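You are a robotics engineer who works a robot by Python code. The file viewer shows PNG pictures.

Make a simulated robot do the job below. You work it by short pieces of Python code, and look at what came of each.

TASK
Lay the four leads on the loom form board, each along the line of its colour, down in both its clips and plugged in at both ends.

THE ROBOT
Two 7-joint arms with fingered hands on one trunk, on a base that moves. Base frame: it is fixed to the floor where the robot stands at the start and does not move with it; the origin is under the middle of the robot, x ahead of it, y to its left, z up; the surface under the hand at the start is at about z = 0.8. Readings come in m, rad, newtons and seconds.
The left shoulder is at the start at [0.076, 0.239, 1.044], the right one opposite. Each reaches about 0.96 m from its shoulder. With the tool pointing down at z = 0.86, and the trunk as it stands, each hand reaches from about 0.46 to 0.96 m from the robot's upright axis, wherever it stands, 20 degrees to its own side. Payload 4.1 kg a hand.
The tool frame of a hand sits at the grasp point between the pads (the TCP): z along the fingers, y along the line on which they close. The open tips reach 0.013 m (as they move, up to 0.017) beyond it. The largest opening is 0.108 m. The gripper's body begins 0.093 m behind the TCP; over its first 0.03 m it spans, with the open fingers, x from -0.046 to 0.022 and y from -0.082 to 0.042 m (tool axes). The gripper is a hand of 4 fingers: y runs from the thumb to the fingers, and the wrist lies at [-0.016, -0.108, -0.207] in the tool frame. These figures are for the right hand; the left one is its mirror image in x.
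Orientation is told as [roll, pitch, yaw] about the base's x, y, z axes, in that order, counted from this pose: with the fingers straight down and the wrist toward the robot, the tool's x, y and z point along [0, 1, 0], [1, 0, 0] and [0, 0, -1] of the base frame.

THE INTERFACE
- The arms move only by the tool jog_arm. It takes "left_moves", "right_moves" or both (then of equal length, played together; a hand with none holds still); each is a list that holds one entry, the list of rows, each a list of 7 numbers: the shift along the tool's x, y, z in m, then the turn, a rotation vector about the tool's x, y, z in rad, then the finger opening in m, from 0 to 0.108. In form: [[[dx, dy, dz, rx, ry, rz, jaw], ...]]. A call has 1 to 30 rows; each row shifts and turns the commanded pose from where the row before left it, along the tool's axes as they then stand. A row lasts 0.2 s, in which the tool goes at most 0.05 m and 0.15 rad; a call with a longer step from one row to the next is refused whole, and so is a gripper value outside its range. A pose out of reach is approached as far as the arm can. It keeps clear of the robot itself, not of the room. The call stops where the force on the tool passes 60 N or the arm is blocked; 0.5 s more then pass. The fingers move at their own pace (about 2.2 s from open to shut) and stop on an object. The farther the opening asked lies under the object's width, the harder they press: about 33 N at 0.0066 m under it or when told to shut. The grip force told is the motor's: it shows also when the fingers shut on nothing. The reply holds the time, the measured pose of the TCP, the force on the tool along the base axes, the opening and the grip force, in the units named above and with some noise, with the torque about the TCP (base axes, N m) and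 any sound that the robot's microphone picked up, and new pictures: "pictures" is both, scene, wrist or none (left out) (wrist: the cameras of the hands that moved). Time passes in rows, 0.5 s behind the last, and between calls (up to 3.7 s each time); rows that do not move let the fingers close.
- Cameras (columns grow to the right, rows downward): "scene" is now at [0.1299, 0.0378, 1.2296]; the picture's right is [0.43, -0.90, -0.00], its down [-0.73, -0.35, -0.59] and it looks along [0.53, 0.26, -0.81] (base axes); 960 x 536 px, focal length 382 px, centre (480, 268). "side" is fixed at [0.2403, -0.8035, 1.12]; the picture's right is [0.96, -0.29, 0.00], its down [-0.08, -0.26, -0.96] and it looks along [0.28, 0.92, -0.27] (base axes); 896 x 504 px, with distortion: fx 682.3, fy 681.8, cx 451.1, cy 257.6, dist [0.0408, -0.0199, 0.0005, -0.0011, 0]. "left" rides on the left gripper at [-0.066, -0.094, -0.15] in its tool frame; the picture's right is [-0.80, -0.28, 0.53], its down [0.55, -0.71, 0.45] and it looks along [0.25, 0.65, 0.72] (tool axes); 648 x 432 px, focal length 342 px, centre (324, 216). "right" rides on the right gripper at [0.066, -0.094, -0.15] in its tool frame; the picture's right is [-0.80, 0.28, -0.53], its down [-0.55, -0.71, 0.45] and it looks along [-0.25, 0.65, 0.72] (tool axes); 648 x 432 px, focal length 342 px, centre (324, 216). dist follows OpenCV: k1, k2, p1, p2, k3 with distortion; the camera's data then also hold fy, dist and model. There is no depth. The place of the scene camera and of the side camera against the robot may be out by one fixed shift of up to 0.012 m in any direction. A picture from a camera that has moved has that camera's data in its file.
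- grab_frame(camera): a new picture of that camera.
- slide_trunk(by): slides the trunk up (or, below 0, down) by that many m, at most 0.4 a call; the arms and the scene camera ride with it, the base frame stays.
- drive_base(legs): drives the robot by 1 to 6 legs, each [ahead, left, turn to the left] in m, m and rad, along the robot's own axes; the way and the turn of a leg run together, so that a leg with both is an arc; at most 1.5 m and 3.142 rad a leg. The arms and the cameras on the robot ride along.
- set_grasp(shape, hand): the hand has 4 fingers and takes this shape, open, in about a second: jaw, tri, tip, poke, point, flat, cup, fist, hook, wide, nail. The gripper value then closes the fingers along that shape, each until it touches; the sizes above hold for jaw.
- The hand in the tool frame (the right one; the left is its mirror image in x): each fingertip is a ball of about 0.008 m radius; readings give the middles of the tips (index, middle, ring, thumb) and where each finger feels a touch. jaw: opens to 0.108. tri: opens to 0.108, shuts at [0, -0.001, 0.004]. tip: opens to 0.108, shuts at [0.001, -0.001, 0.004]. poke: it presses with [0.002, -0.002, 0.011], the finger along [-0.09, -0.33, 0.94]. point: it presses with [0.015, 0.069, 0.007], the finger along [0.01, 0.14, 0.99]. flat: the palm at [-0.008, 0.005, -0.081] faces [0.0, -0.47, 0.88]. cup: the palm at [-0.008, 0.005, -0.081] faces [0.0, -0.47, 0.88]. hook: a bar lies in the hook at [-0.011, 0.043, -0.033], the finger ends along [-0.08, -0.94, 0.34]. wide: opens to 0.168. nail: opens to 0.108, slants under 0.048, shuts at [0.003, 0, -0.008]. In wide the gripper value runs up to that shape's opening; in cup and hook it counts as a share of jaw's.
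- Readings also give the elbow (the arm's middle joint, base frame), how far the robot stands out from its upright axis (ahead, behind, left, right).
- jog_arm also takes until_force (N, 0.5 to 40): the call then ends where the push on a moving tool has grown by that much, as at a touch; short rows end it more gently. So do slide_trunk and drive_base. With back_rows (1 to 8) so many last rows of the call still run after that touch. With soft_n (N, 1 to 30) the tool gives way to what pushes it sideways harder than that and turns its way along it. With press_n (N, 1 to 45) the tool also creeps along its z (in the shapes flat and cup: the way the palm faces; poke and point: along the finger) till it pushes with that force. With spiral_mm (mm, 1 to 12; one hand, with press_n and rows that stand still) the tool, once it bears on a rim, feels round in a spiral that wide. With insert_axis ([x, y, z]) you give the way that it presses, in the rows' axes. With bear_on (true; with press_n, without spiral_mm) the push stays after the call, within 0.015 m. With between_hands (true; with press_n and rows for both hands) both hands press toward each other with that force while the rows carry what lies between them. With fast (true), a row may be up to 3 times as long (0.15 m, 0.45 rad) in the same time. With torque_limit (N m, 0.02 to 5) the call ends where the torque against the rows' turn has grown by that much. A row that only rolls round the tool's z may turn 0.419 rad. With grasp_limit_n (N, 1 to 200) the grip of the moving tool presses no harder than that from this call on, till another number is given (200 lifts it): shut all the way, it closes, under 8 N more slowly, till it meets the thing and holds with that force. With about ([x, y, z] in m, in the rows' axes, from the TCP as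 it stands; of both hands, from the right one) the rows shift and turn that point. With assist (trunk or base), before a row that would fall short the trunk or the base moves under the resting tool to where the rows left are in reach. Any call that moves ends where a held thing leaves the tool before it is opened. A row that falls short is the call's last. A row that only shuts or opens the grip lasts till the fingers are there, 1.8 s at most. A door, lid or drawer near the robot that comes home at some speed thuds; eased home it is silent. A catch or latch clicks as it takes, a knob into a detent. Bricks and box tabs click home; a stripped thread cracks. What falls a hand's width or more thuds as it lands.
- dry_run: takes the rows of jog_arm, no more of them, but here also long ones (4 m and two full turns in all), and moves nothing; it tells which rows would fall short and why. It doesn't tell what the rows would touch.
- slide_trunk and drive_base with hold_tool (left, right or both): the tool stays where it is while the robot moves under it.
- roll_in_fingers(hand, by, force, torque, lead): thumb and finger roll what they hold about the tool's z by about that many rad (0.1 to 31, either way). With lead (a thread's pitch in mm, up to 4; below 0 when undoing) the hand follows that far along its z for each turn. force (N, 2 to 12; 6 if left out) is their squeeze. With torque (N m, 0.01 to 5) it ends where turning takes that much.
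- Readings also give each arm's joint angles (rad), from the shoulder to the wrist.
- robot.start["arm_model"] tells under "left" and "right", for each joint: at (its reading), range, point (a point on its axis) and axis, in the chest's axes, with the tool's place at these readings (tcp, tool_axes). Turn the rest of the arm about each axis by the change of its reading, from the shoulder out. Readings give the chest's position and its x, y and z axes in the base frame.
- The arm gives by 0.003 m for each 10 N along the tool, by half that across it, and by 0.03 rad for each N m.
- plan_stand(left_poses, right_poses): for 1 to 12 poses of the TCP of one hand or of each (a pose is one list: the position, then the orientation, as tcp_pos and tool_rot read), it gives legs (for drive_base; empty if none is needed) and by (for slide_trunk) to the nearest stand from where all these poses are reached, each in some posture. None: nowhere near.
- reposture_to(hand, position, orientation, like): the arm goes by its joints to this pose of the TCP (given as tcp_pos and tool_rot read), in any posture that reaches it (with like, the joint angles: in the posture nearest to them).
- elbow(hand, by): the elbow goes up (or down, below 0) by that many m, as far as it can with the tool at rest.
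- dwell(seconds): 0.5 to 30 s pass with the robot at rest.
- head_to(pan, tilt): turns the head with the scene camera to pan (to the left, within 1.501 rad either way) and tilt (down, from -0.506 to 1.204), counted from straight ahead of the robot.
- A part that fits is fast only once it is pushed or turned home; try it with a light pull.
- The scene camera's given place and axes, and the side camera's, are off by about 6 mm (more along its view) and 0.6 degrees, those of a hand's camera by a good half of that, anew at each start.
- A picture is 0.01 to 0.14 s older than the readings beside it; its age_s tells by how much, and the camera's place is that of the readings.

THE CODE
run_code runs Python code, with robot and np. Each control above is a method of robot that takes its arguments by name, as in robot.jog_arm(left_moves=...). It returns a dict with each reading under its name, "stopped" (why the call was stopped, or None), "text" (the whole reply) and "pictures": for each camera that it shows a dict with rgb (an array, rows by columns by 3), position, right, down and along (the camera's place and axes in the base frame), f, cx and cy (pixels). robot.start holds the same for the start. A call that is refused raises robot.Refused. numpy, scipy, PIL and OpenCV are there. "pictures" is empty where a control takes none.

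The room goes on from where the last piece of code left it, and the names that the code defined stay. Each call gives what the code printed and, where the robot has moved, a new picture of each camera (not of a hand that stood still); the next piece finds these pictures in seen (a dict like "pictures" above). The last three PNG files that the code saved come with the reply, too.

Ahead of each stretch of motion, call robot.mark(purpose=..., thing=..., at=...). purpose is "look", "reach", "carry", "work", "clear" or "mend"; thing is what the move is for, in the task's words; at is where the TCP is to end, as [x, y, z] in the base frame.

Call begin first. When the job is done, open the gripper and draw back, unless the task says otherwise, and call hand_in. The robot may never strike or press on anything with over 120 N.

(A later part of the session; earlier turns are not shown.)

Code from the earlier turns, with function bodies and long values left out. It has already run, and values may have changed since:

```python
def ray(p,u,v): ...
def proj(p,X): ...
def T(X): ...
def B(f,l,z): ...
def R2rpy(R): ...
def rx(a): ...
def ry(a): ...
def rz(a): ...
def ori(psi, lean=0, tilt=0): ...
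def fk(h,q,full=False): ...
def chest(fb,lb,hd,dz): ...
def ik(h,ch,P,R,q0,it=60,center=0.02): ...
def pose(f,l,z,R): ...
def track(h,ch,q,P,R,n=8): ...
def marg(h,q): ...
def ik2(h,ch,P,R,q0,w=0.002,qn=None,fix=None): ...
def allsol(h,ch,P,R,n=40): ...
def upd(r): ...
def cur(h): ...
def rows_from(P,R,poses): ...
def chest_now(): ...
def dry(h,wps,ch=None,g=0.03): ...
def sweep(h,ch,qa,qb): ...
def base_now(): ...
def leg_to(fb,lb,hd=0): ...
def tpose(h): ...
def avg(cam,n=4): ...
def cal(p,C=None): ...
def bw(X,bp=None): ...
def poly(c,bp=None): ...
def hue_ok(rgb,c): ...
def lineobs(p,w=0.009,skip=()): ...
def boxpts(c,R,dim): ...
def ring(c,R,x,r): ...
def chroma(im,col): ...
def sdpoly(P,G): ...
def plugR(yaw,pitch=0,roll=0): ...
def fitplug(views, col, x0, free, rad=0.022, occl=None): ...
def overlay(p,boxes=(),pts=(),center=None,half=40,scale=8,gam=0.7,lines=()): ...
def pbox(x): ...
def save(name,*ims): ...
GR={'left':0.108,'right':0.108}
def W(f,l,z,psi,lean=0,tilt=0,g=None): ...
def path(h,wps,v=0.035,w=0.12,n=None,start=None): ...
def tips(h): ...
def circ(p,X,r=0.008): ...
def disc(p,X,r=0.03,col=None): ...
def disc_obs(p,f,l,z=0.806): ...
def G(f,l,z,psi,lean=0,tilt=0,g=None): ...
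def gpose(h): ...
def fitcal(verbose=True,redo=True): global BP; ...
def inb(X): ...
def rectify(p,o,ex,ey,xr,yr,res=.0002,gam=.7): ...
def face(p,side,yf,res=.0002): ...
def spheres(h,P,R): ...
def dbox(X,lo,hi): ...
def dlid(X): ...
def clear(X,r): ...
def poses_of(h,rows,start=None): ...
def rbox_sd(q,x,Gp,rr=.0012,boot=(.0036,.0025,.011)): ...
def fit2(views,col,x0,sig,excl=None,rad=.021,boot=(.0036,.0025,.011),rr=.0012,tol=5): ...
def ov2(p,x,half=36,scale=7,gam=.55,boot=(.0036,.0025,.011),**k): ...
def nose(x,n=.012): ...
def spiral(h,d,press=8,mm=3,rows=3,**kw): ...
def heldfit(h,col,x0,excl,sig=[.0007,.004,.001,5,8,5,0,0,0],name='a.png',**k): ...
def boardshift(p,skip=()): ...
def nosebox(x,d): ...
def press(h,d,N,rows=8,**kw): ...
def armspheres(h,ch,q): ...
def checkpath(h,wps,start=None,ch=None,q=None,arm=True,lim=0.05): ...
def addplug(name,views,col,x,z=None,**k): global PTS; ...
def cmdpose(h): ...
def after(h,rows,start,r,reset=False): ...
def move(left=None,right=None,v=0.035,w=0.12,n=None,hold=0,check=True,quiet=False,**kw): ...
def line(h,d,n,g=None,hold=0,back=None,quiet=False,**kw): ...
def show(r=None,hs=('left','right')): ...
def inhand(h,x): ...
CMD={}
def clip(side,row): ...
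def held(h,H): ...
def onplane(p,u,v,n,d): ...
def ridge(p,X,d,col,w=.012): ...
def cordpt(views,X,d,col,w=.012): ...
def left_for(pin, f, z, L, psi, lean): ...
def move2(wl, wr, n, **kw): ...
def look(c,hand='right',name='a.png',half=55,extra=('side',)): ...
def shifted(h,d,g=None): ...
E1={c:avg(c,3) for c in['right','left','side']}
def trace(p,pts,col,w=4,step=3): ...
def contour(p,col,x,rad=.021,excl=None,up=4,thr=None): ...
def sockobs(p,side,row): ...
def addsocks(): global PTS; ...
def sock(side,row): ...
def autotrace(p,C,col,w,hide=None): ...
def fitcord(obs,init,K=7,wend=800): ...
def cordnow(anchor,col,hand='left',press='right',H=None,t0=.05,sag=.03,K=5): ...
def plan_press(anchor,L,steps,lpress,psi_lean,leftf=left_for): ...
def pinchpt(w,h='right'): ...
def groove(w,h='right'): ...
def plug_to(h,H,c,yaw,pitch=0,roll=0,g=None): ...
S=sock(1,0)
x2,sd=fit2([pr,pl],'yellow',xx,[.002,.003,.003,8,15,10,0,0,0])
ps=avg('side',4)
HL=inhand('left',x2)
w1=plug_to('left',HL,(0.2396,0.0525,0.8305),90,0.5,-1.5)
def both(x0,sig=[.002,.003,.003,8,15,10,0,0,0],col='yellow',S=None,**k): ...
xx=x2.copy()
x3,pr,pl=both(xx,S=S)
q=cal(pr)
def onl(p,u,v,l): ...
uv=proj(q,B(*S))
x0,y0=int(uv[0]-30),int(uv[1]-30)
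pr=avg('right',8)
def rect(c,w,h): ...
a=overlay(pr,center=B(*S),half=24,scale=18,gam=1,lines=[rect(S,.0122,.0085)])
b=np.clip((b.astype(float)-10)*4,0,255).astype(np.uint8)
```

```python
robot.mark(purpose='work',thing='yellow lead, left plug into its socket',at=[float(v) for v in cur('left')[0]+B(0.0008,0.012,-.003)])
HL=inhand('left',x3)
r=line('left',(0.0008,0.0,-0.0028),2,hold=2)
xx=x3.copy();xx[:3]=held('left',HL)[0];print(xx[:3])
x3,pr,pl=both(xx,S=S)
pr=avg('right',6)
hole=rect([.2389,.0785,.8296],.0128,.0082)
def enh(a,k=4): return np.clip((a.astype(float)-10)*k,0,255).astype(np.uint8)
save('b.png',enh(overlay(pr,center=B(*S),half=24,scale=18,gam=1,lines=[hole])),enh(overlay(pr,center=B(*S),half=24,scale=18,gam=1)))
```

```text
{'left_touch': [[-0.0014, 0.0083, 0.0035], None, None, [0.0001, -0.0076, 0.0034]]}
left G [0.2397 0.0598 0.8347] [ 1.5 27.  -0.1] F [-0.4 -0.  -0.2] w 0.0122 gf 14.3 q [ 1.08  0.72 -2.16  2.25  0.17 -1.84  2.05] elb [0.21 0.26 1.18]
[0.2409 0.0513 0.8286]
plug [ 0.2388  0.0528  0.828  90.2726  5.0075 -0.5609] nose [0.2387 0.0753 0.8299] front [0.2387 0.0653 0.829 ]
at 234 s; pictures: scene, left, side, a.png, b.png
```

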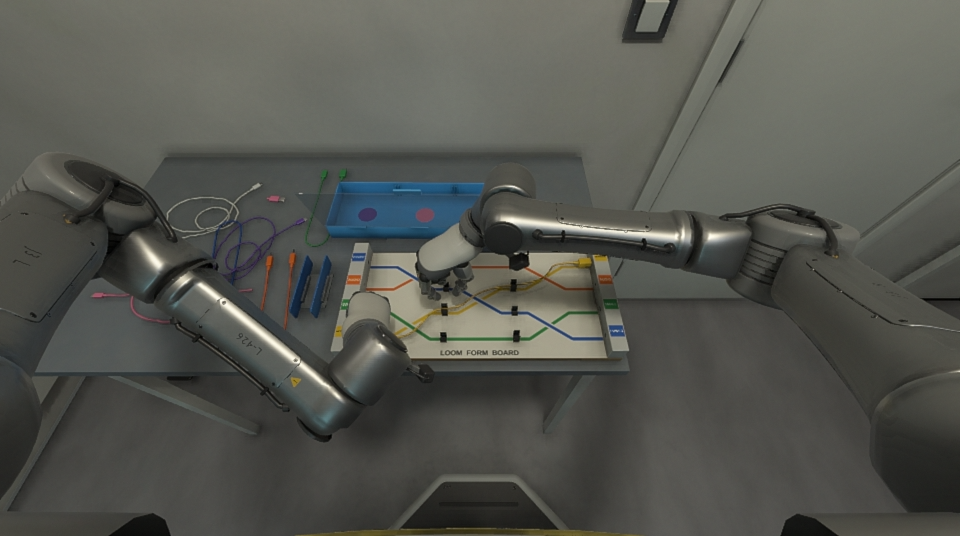

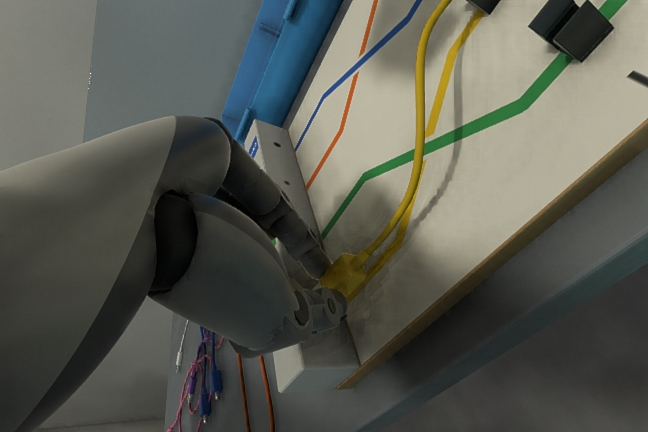

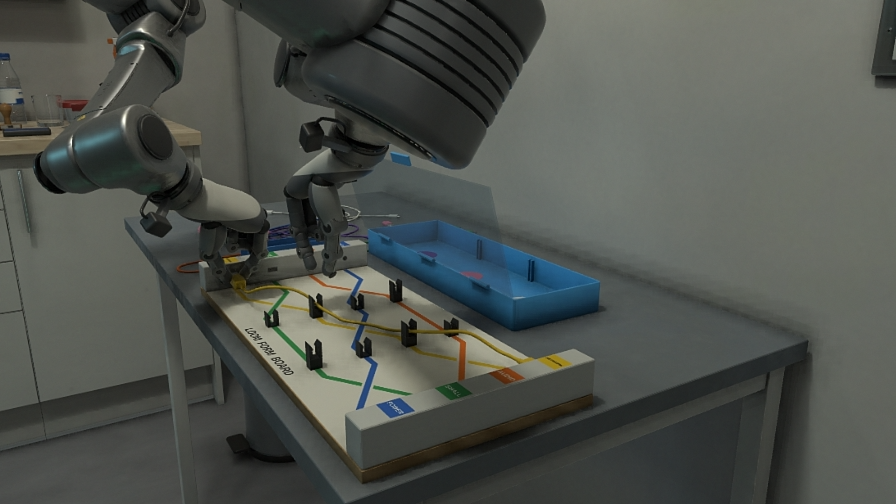

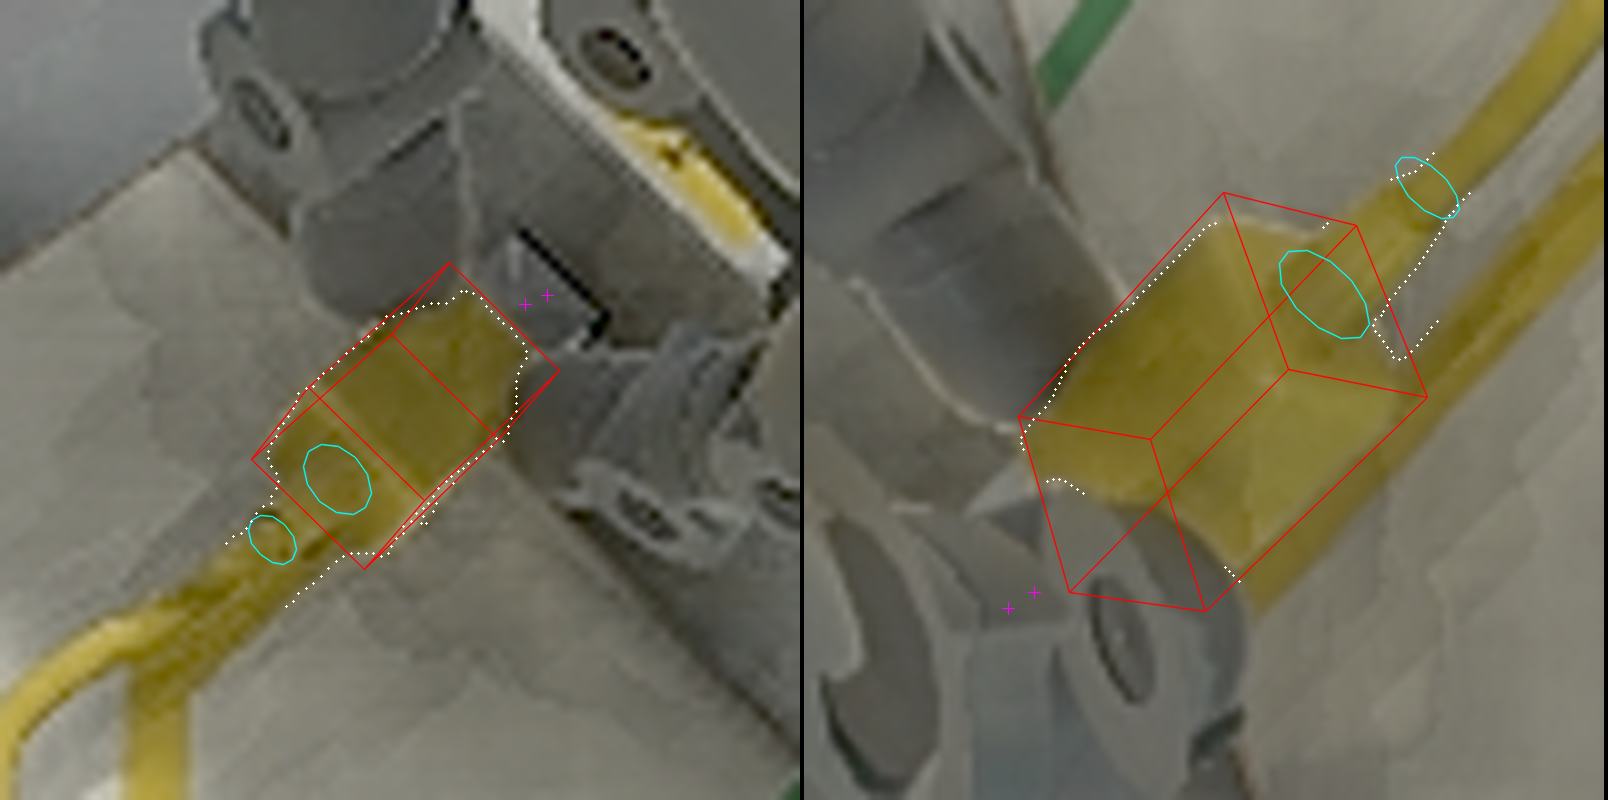

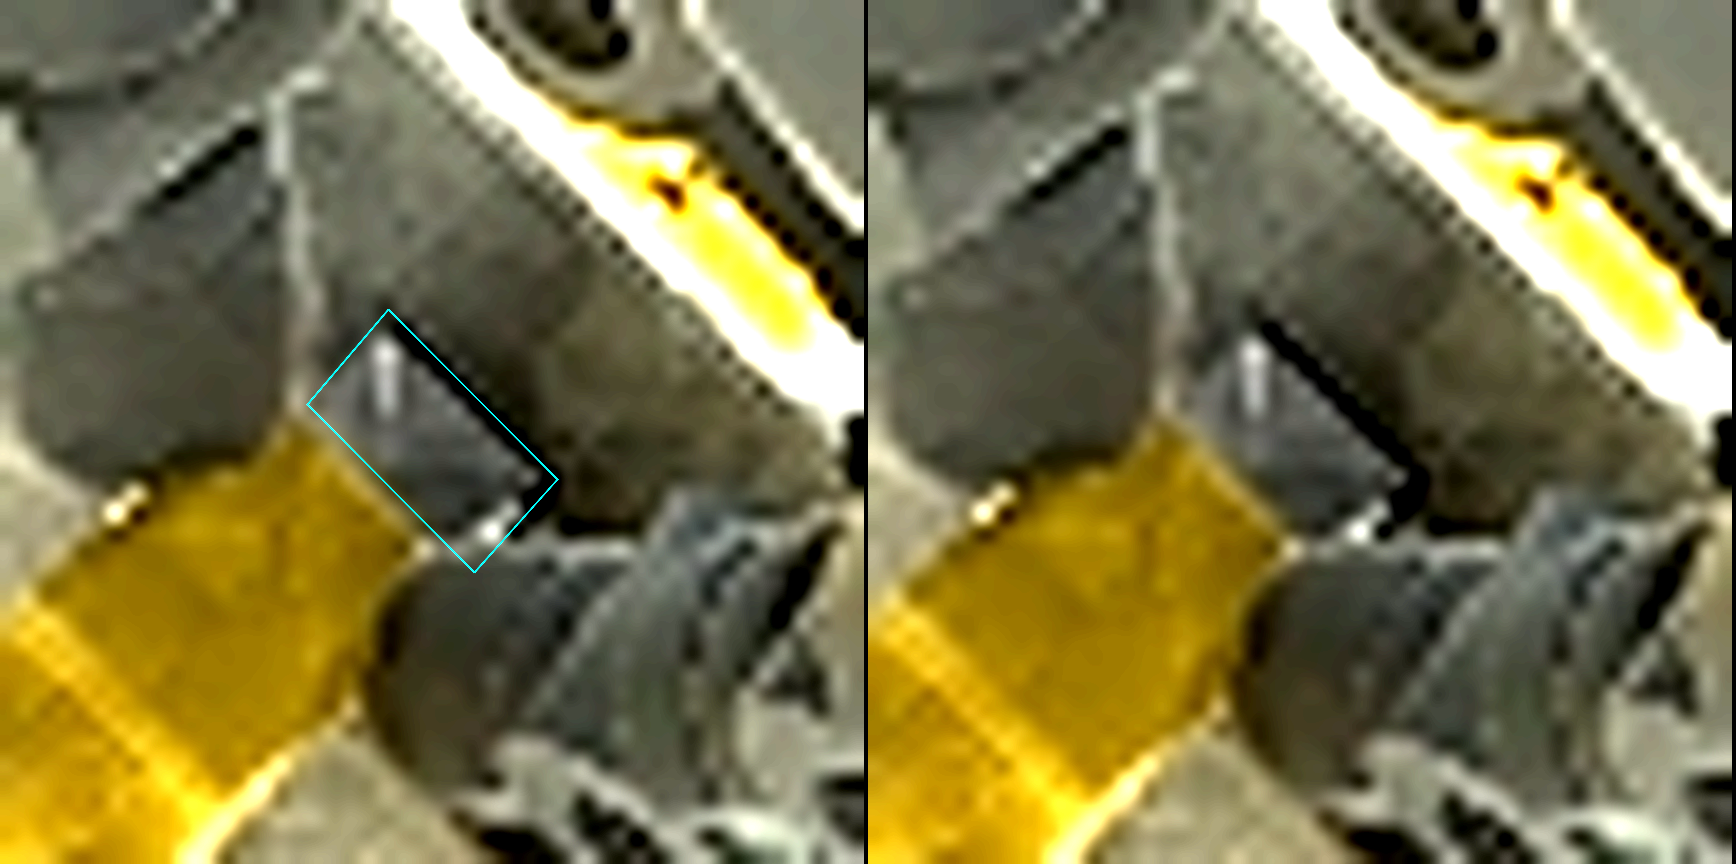

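```python
r=line('left',(0.0,0.012,0.0),8,until_force=5)
xx=x3.copy();xx[:3]=held('left',HL)[0];print(xx[:3])
x3,pr,pl=both(xx,S=S)
save('b.png',enh(overlay(pr,center=B(*S),half=24,scale=18,gam=1,lines=[hole])),enh(overlay(pr,center=B(*S),half=24,scale=18,gam=1)))
```

```text
STOPPED stopped in row 8 (left hand): the force on the tool changed by as much as was asked; the comman
{'left_touch': [[-0.0014, 0.0059, 0.0033], None, None, [-0.001, -0.0091, 0.0017]]}
left G [0.2394 0.0689 0.8354] [ 1.6 26.9 -0. ] F [ 1.  -0.3 -0.2] w 0.0097 gf 30.9 q [ 1.09  0.74 -2.18  2.26  0.16 -1.82  2.05] elb [0.21 0.27 1.19]
[0.2406 0.0604 0.8294]
plug [ 0.2391  0.0599  0.8297 87.7919 -2.5563 -3.0004] nose [0.24   0.0823 0.8287] front [0.2396 0.0724 0.8292]
at 236 s; pictures: scene, left, side, a.png, b.png
```

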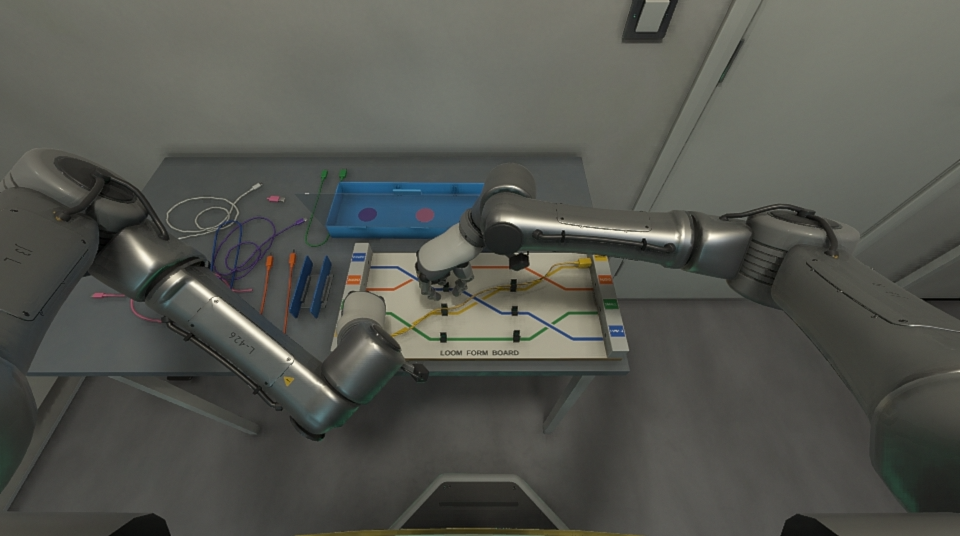

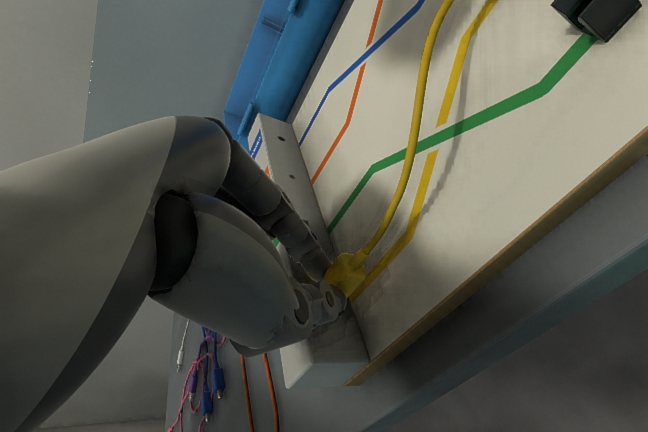

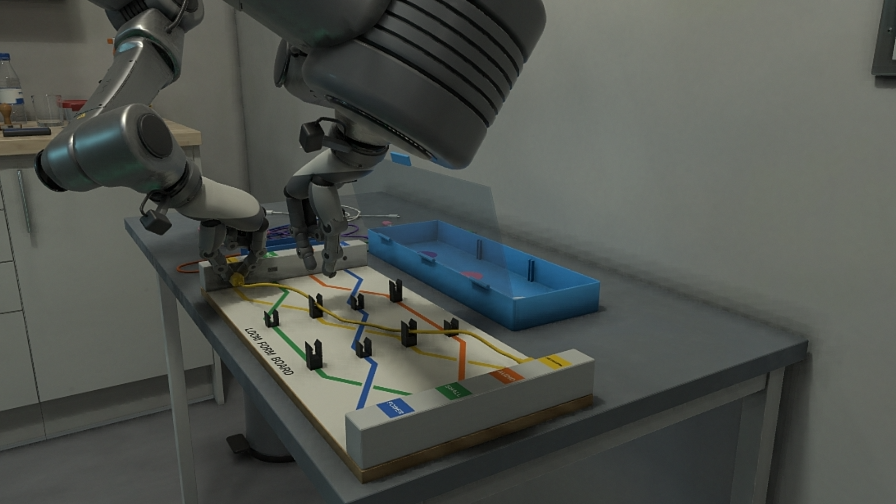

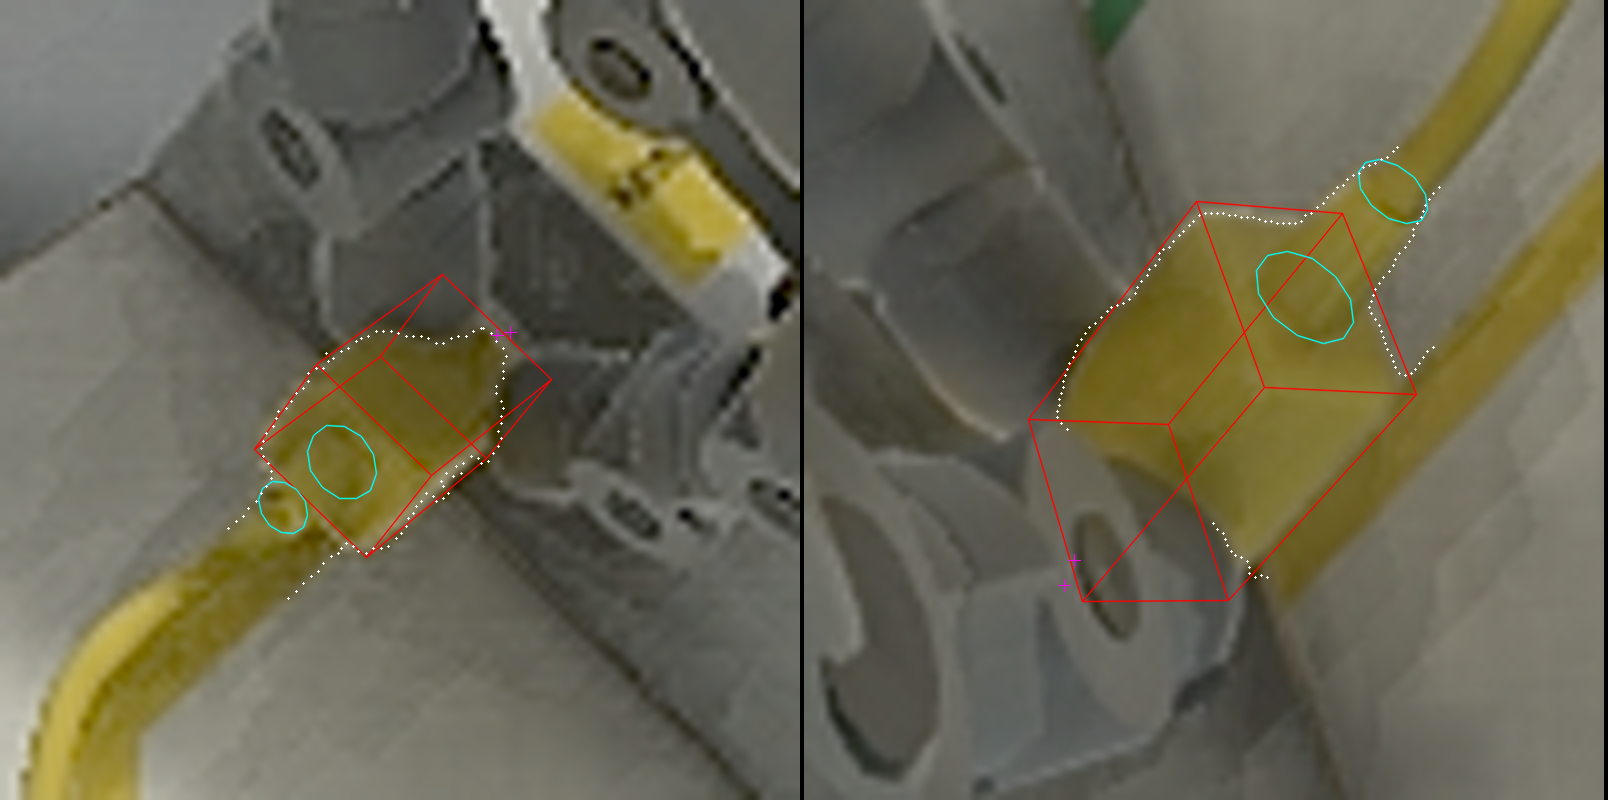

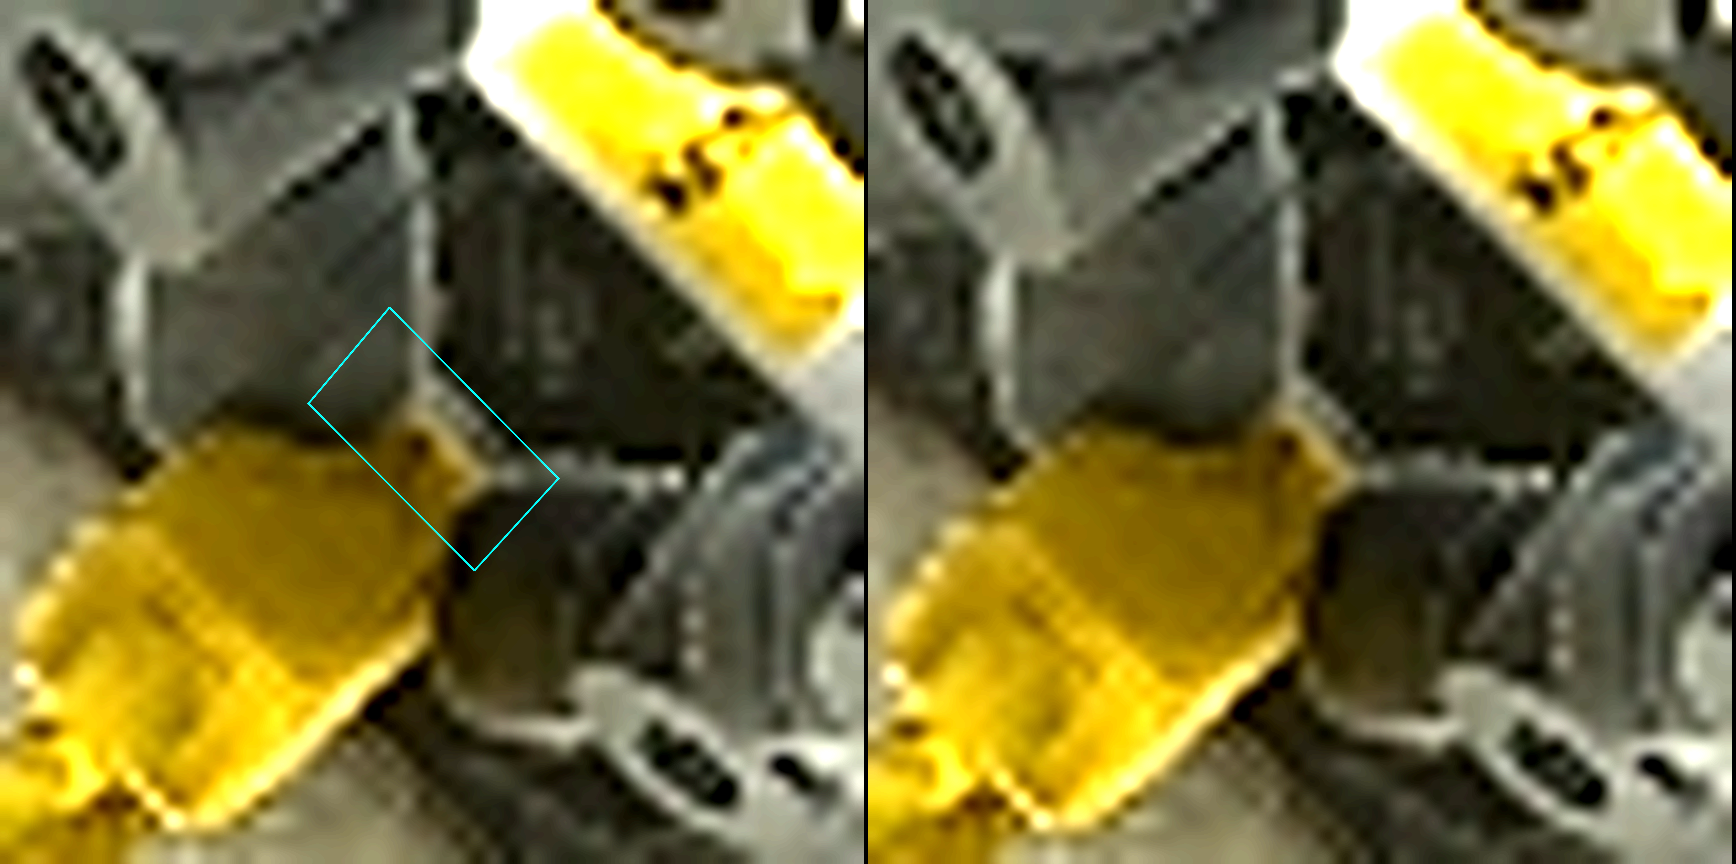

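```python
robot.mark(purpose='mend',thing='yellow lead, left plug: grip further back',at=[float(v) for v in cur('left')[0]+B(0,-.013,-.0045)])
def rowsof(h,steps):
    # steps: list of (shift in table frame, opening)
    P,R=cmdpose(h);return [[float(v) for v in R.T@B(*d)]+[0.,0.,0.,float(g)] for d,g in steps]
def run(h,steps,**kw):
    st=cmdpose(h);rows=rowsof(h,steps);r=upd(robot.jog_arm(**{h+'_moves':[rows]},**kw));GR[h]=rows[-1][6];after(h,rows,st,r,'press_n' in kw);show(r,(h,));return r
Z=(0,0,0)
r=run('left',[(Z,.024),((0,-.005,-.001),.024),((0,-.005,-.002),.024),((0,-.003,-.0015),.024),(Z,.024)])
x3,pr,pl=both(x3,S=S)
```

```text
left G [0.2397 0.0549 0.8288] [ 1.6 27.  -0.1] F [-0.7  0.4  0.6] w 0.0247 gf 0.0 q [ 1.08  0.7  -2.16  2.23  0.18 -1.84  2.05] elb [0.21 0.26 1.18]
plug [ 0.2382  0.0593  0.8295 89.5564  1.5466  2.8241] nose [0.2383 0.0818 0.8301] front [0.2383 0.0718 0.8298]
at 239 s; pictures: scene, left, side, a.png
```

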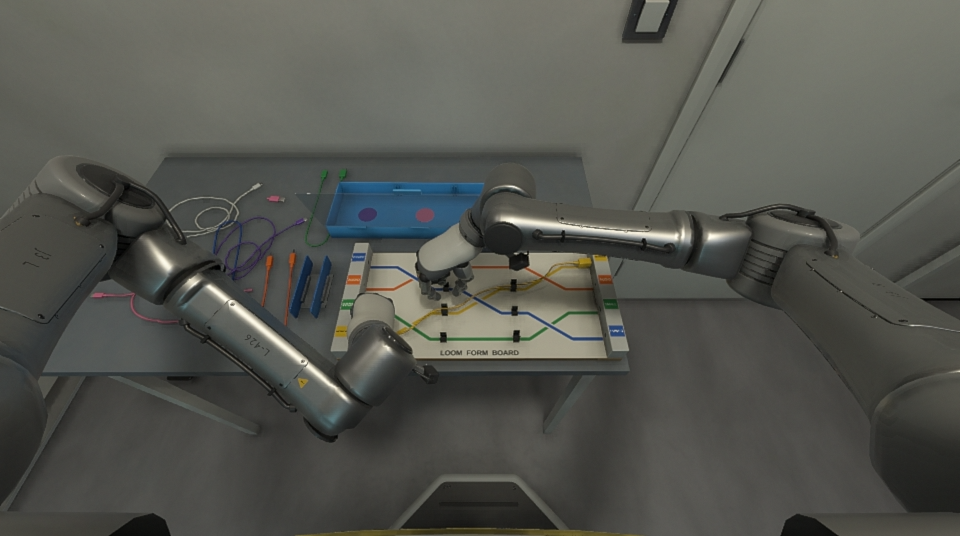

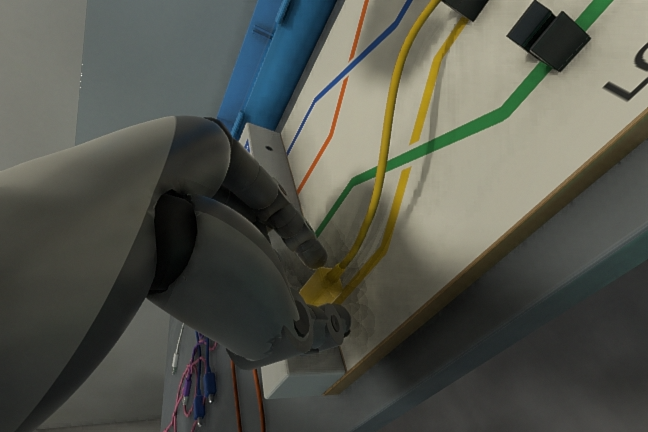

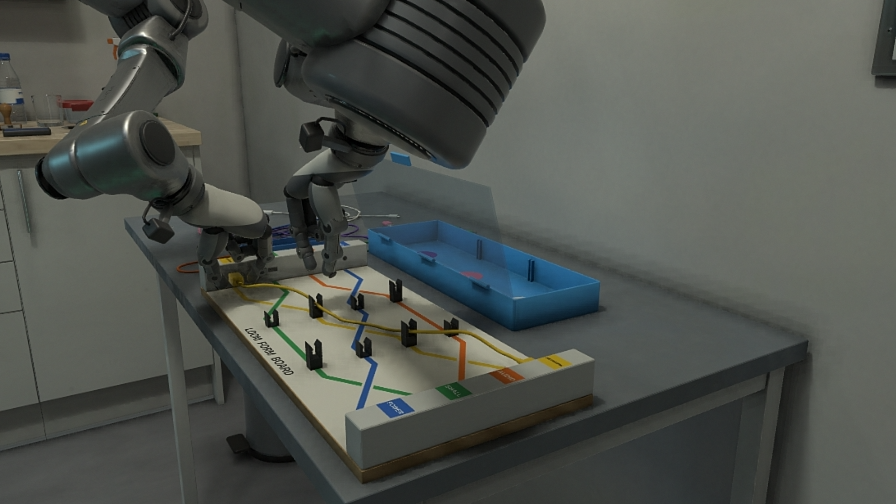

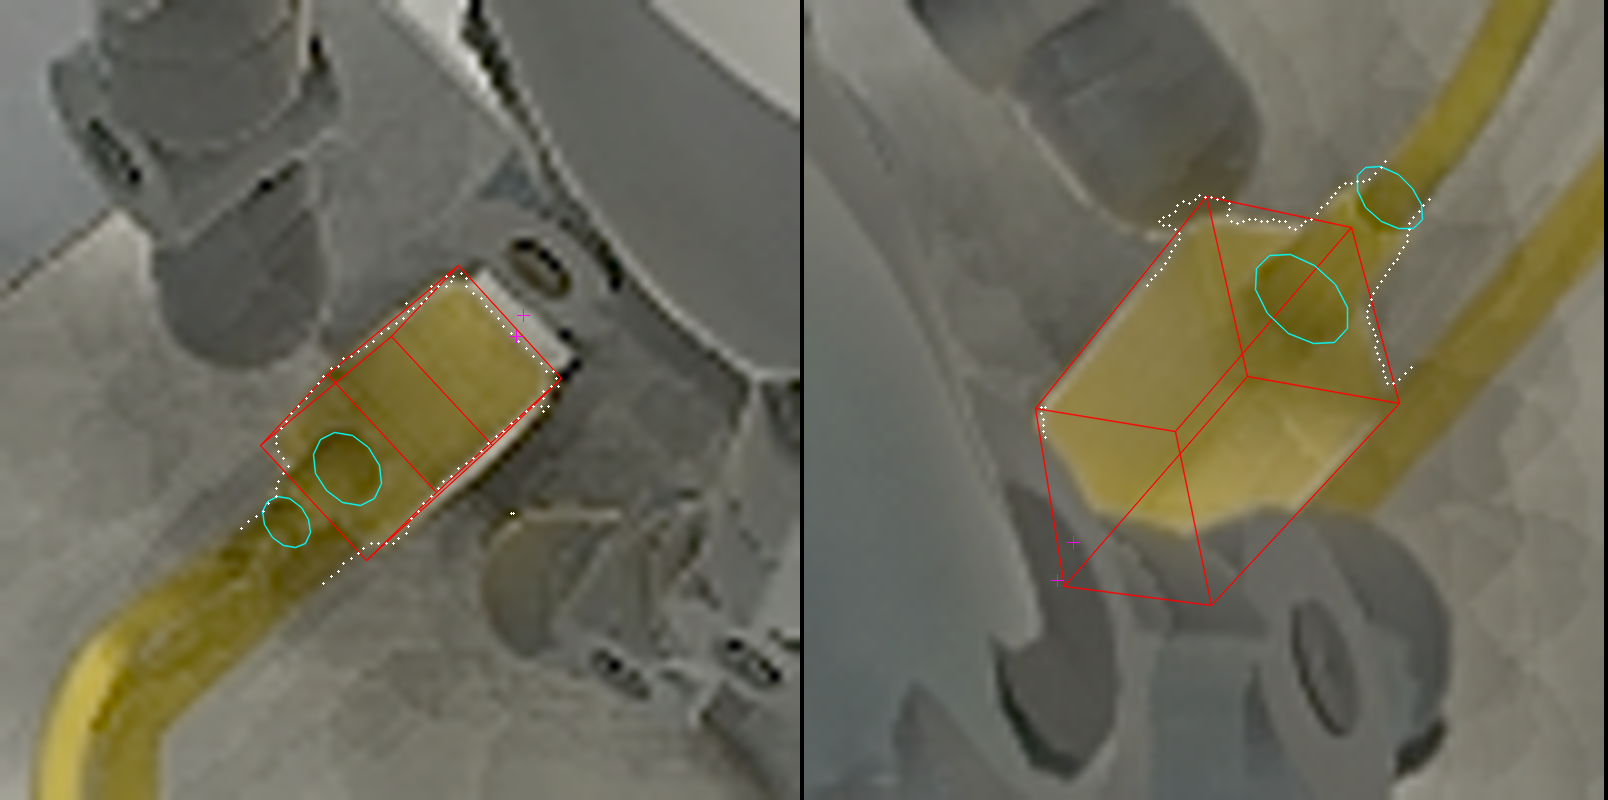

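```python
robot.mark(purpose='work',thing='yellow lead, press left plug home',at=[float(v) for v in cur('left')[0]+B(0,.008,0)])
r=run('left',[((-.0005,.0015,.0005),.02),(Z,.004),(Z,.004)])
r=press('left',(0,1,0),20,8);CMD['left']=None
print(r.get('heard'))
xx=x3.copy();xx[1]+=.005
x3,pr,pl=both(xx,S=S)
```

```text
{'left_touch': [[-0.0003, 0.0071, 0.0038], None, None, [-0.0017, -0.0077, 0.0034]]}
left G [0.2396 0.0555 0.8296] [ 1.6 27.   0. ] F [-0.4  0.9 -0. ] w 0.0098 gf 31.5 q [ 1.08  0.7  -2.16  2.23  0.17 -1.84  2.05] elb [0.21 0.25 1.18]
{'left_touch': [[-0.0002, 0.0064, 0.0039], None, None, [-0.0009, -0.008, 0.0017]], 'heard': 'snap'}
left G [0.2386 0.0632 0.8301] [ 1.4 26.6 -0. ] F [ -0.1 -13.3   0. ] w 0.0101 gf 30.7 q [ 1.07  0.73 -2.17  2.24  0.14 -1.81  2.04] elb [0.2  0.27 1.18]
[[-0.001, 0.011, 0.0035], [0.0095, -0.0021, -0.0638], [0.0271, -0.0046, -0.0711], [0.0003, -0.0132, 0.0017]]
snap
plug [ 0.2389  0.0627  0.8309 88.6463 12.3625 -2.4303] nose [0.2395 0.0847 0.8358] front [0.2392 0.0749 0.8336]
at 242 s; pictures: scene, left, side, a.png
```

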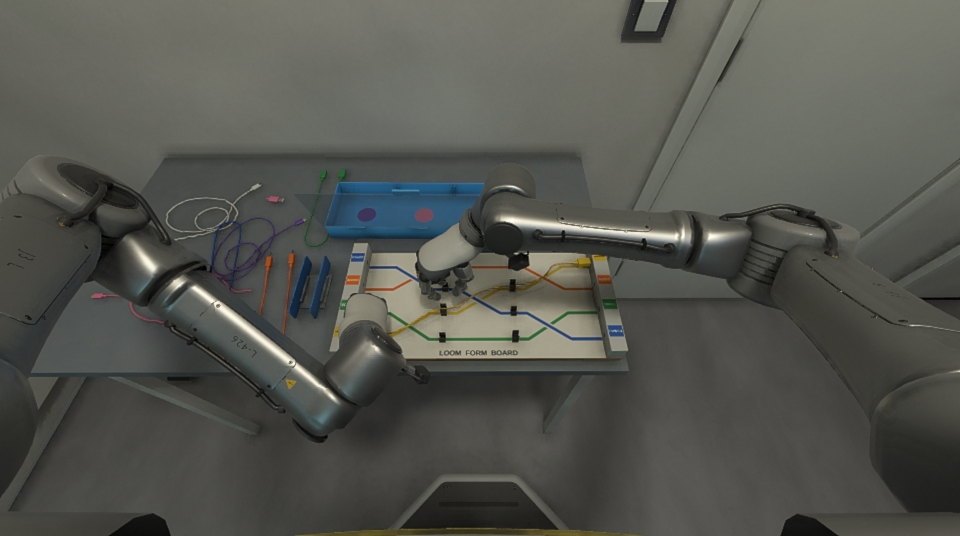

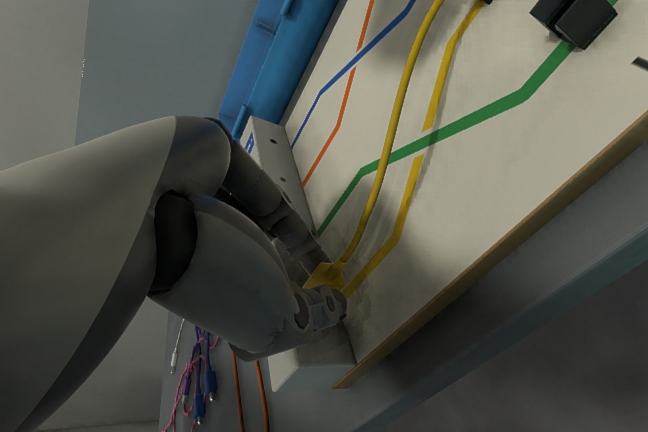

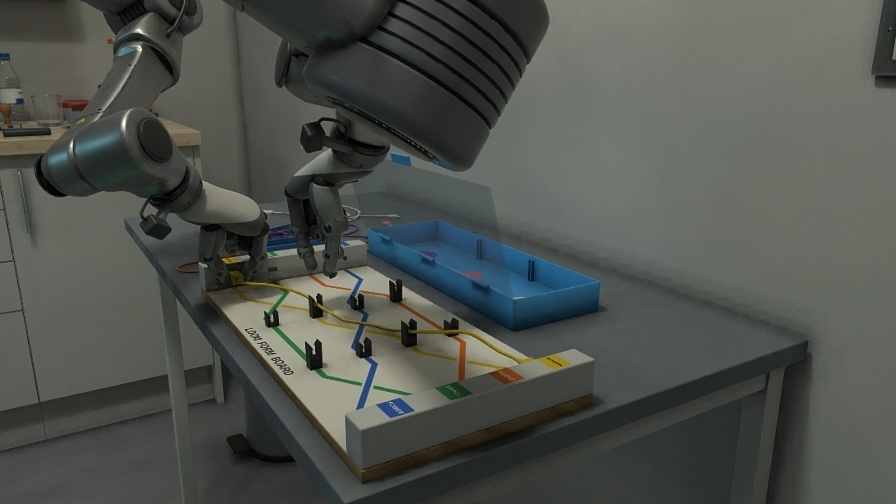

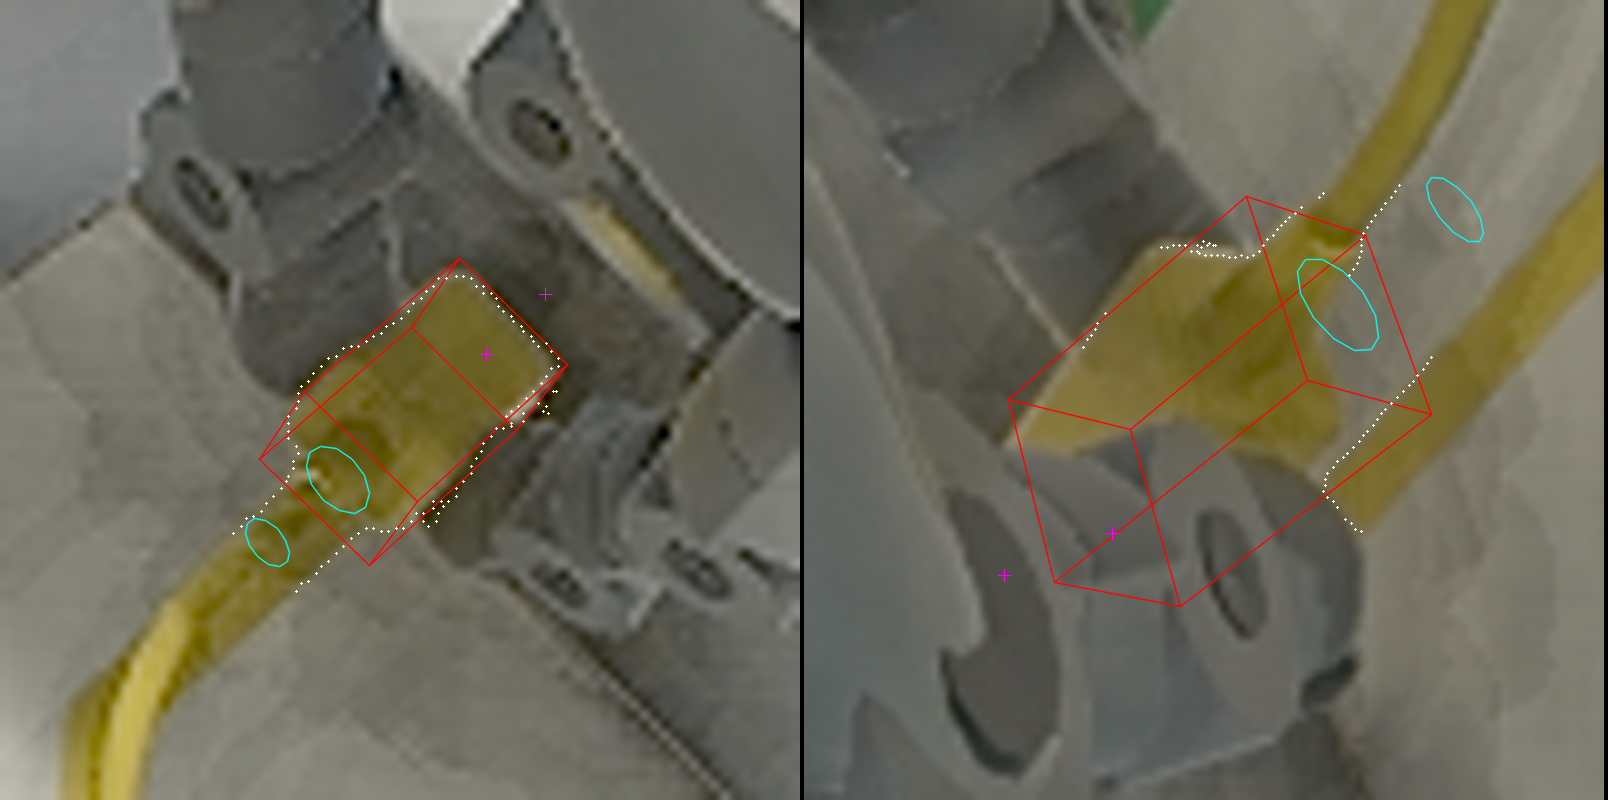

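```python
robot.mark(purpose='work',thing='yellow lead, light pull on left plug',at=[float(v) for v in cur('left')[0]+B(0,-.005,0)])
r=line('left',(0,-0.003,0),2,hold=2)
r=line('left',(0,-0.004,0),5,until_force=3.0)
pr=avg('right',3);pl=avg('left',3)
xh=x3.copy();xh[:6]=[S[0],S[1]-.0125,S[2],90,0,0]
save('a.png',ov2(pr,xh,half=40,scale=10),ov2(pl,xh,half=50,scale=8))
```

```text
{'left_touch': [[-0.0013, 0.0071, 0.0043], None, None, [-0.0013, -0.0088, 0.0022]]}
left G [0.2385 0.0631 0.8303] [ 1.3 26.5 -0.3] F [  0.8 -14.    0.3] w 0.01 gf 30.1 q [ 1.07  0.73 -2.17  2.24  0.14 -1.81  2.04] elb [0.2  0.27 1.18]
{'left_touch': [[-0.0007, 0.0071, 0.0038], None, None, [-0.0009, -0.0086, 0.0017]]}
left G [0.2388 0.0636 0.8313] [ 1.3 26.8 -0.2] F [-0.8 -6.6  1. ] w 0.01 gf 30.7 q [ 1.07  0.73 -2.16  2.24  0.15 -1.82  2.03] elb [0.2  0.27 1.18]
at 245 s; pictures: scene, side, a.png
```

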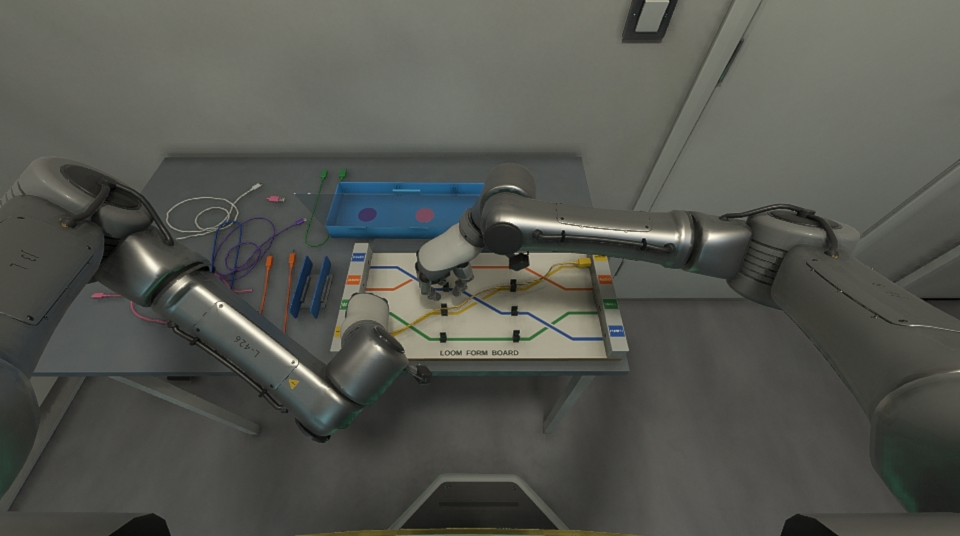

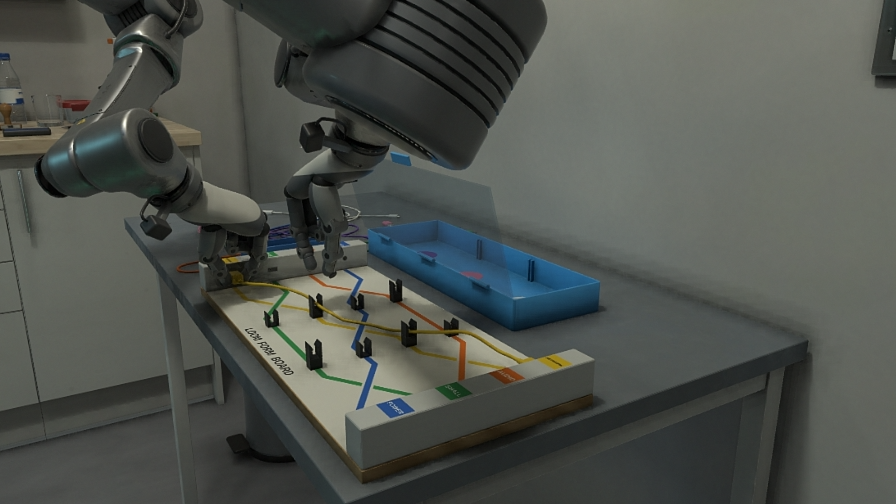

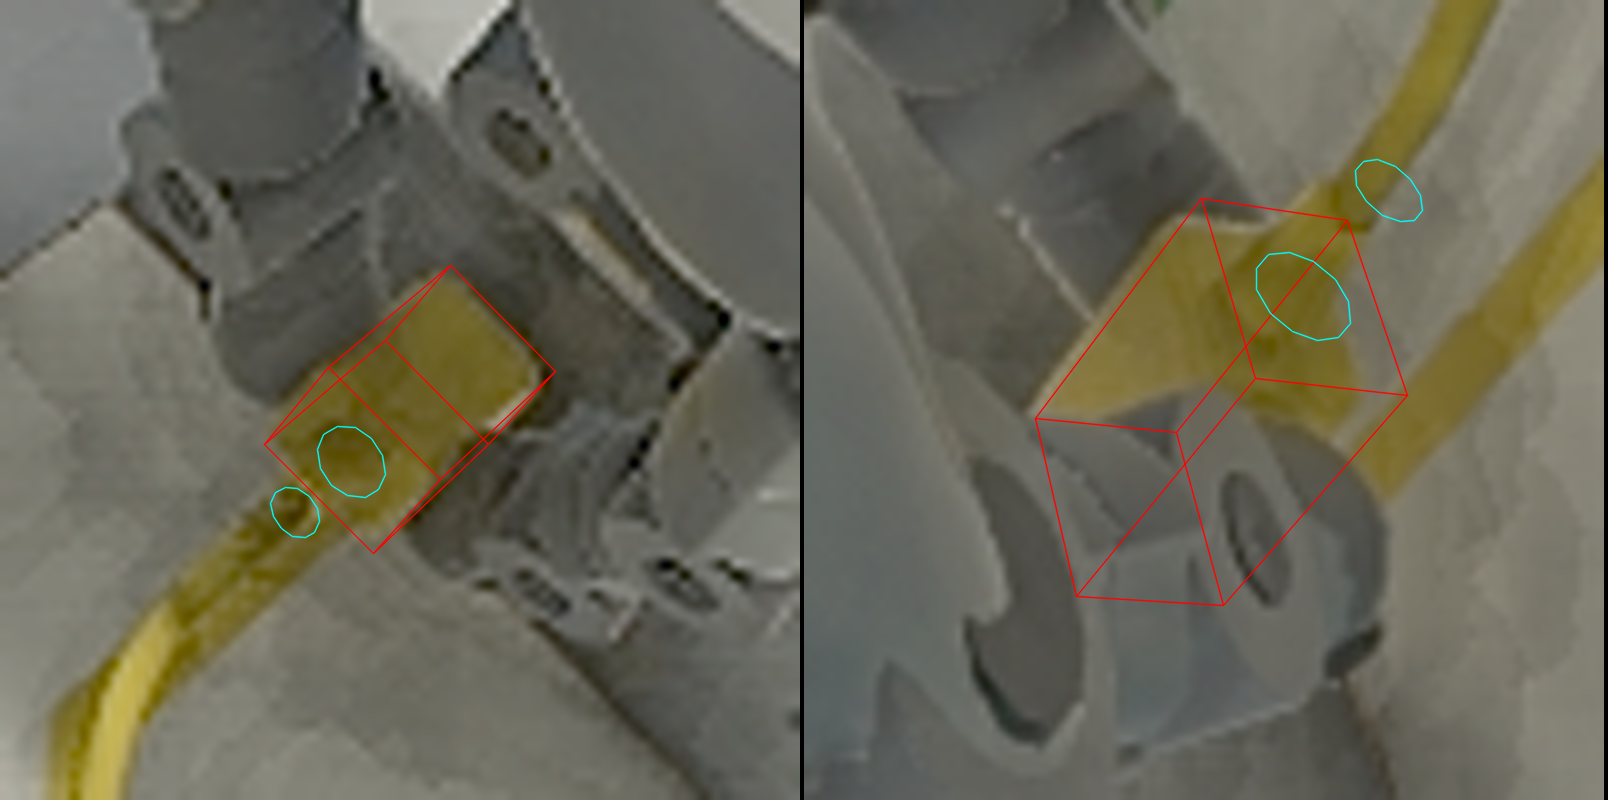

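```python
r=line('left',(0,-0.0052,0),3,hold=2)
pr=avg('right',3);pl=avg('left',3)
save('a.png',ov2(pr,xh,half=40,scale=10),ov2(pl,xh,half=50,scale=8))
```

```text
{'left_touch': [[-0.0011, 0.0078, 0.0037], None, None, [-0.0008, -0.0082, 0.0028]]}
left G [0.2397 0.0633 0.8296] [ 1.4 27.  -0.1] F [-0.4  2.8 -0.1] w 0.0095 gf 29.1 q [ 1.06  0.72 -2.15  2.24  0.16 -1.83  2.03] elb [0.2  0.27 1.18]
at 247 s; pictures: scene, side, a.png
```

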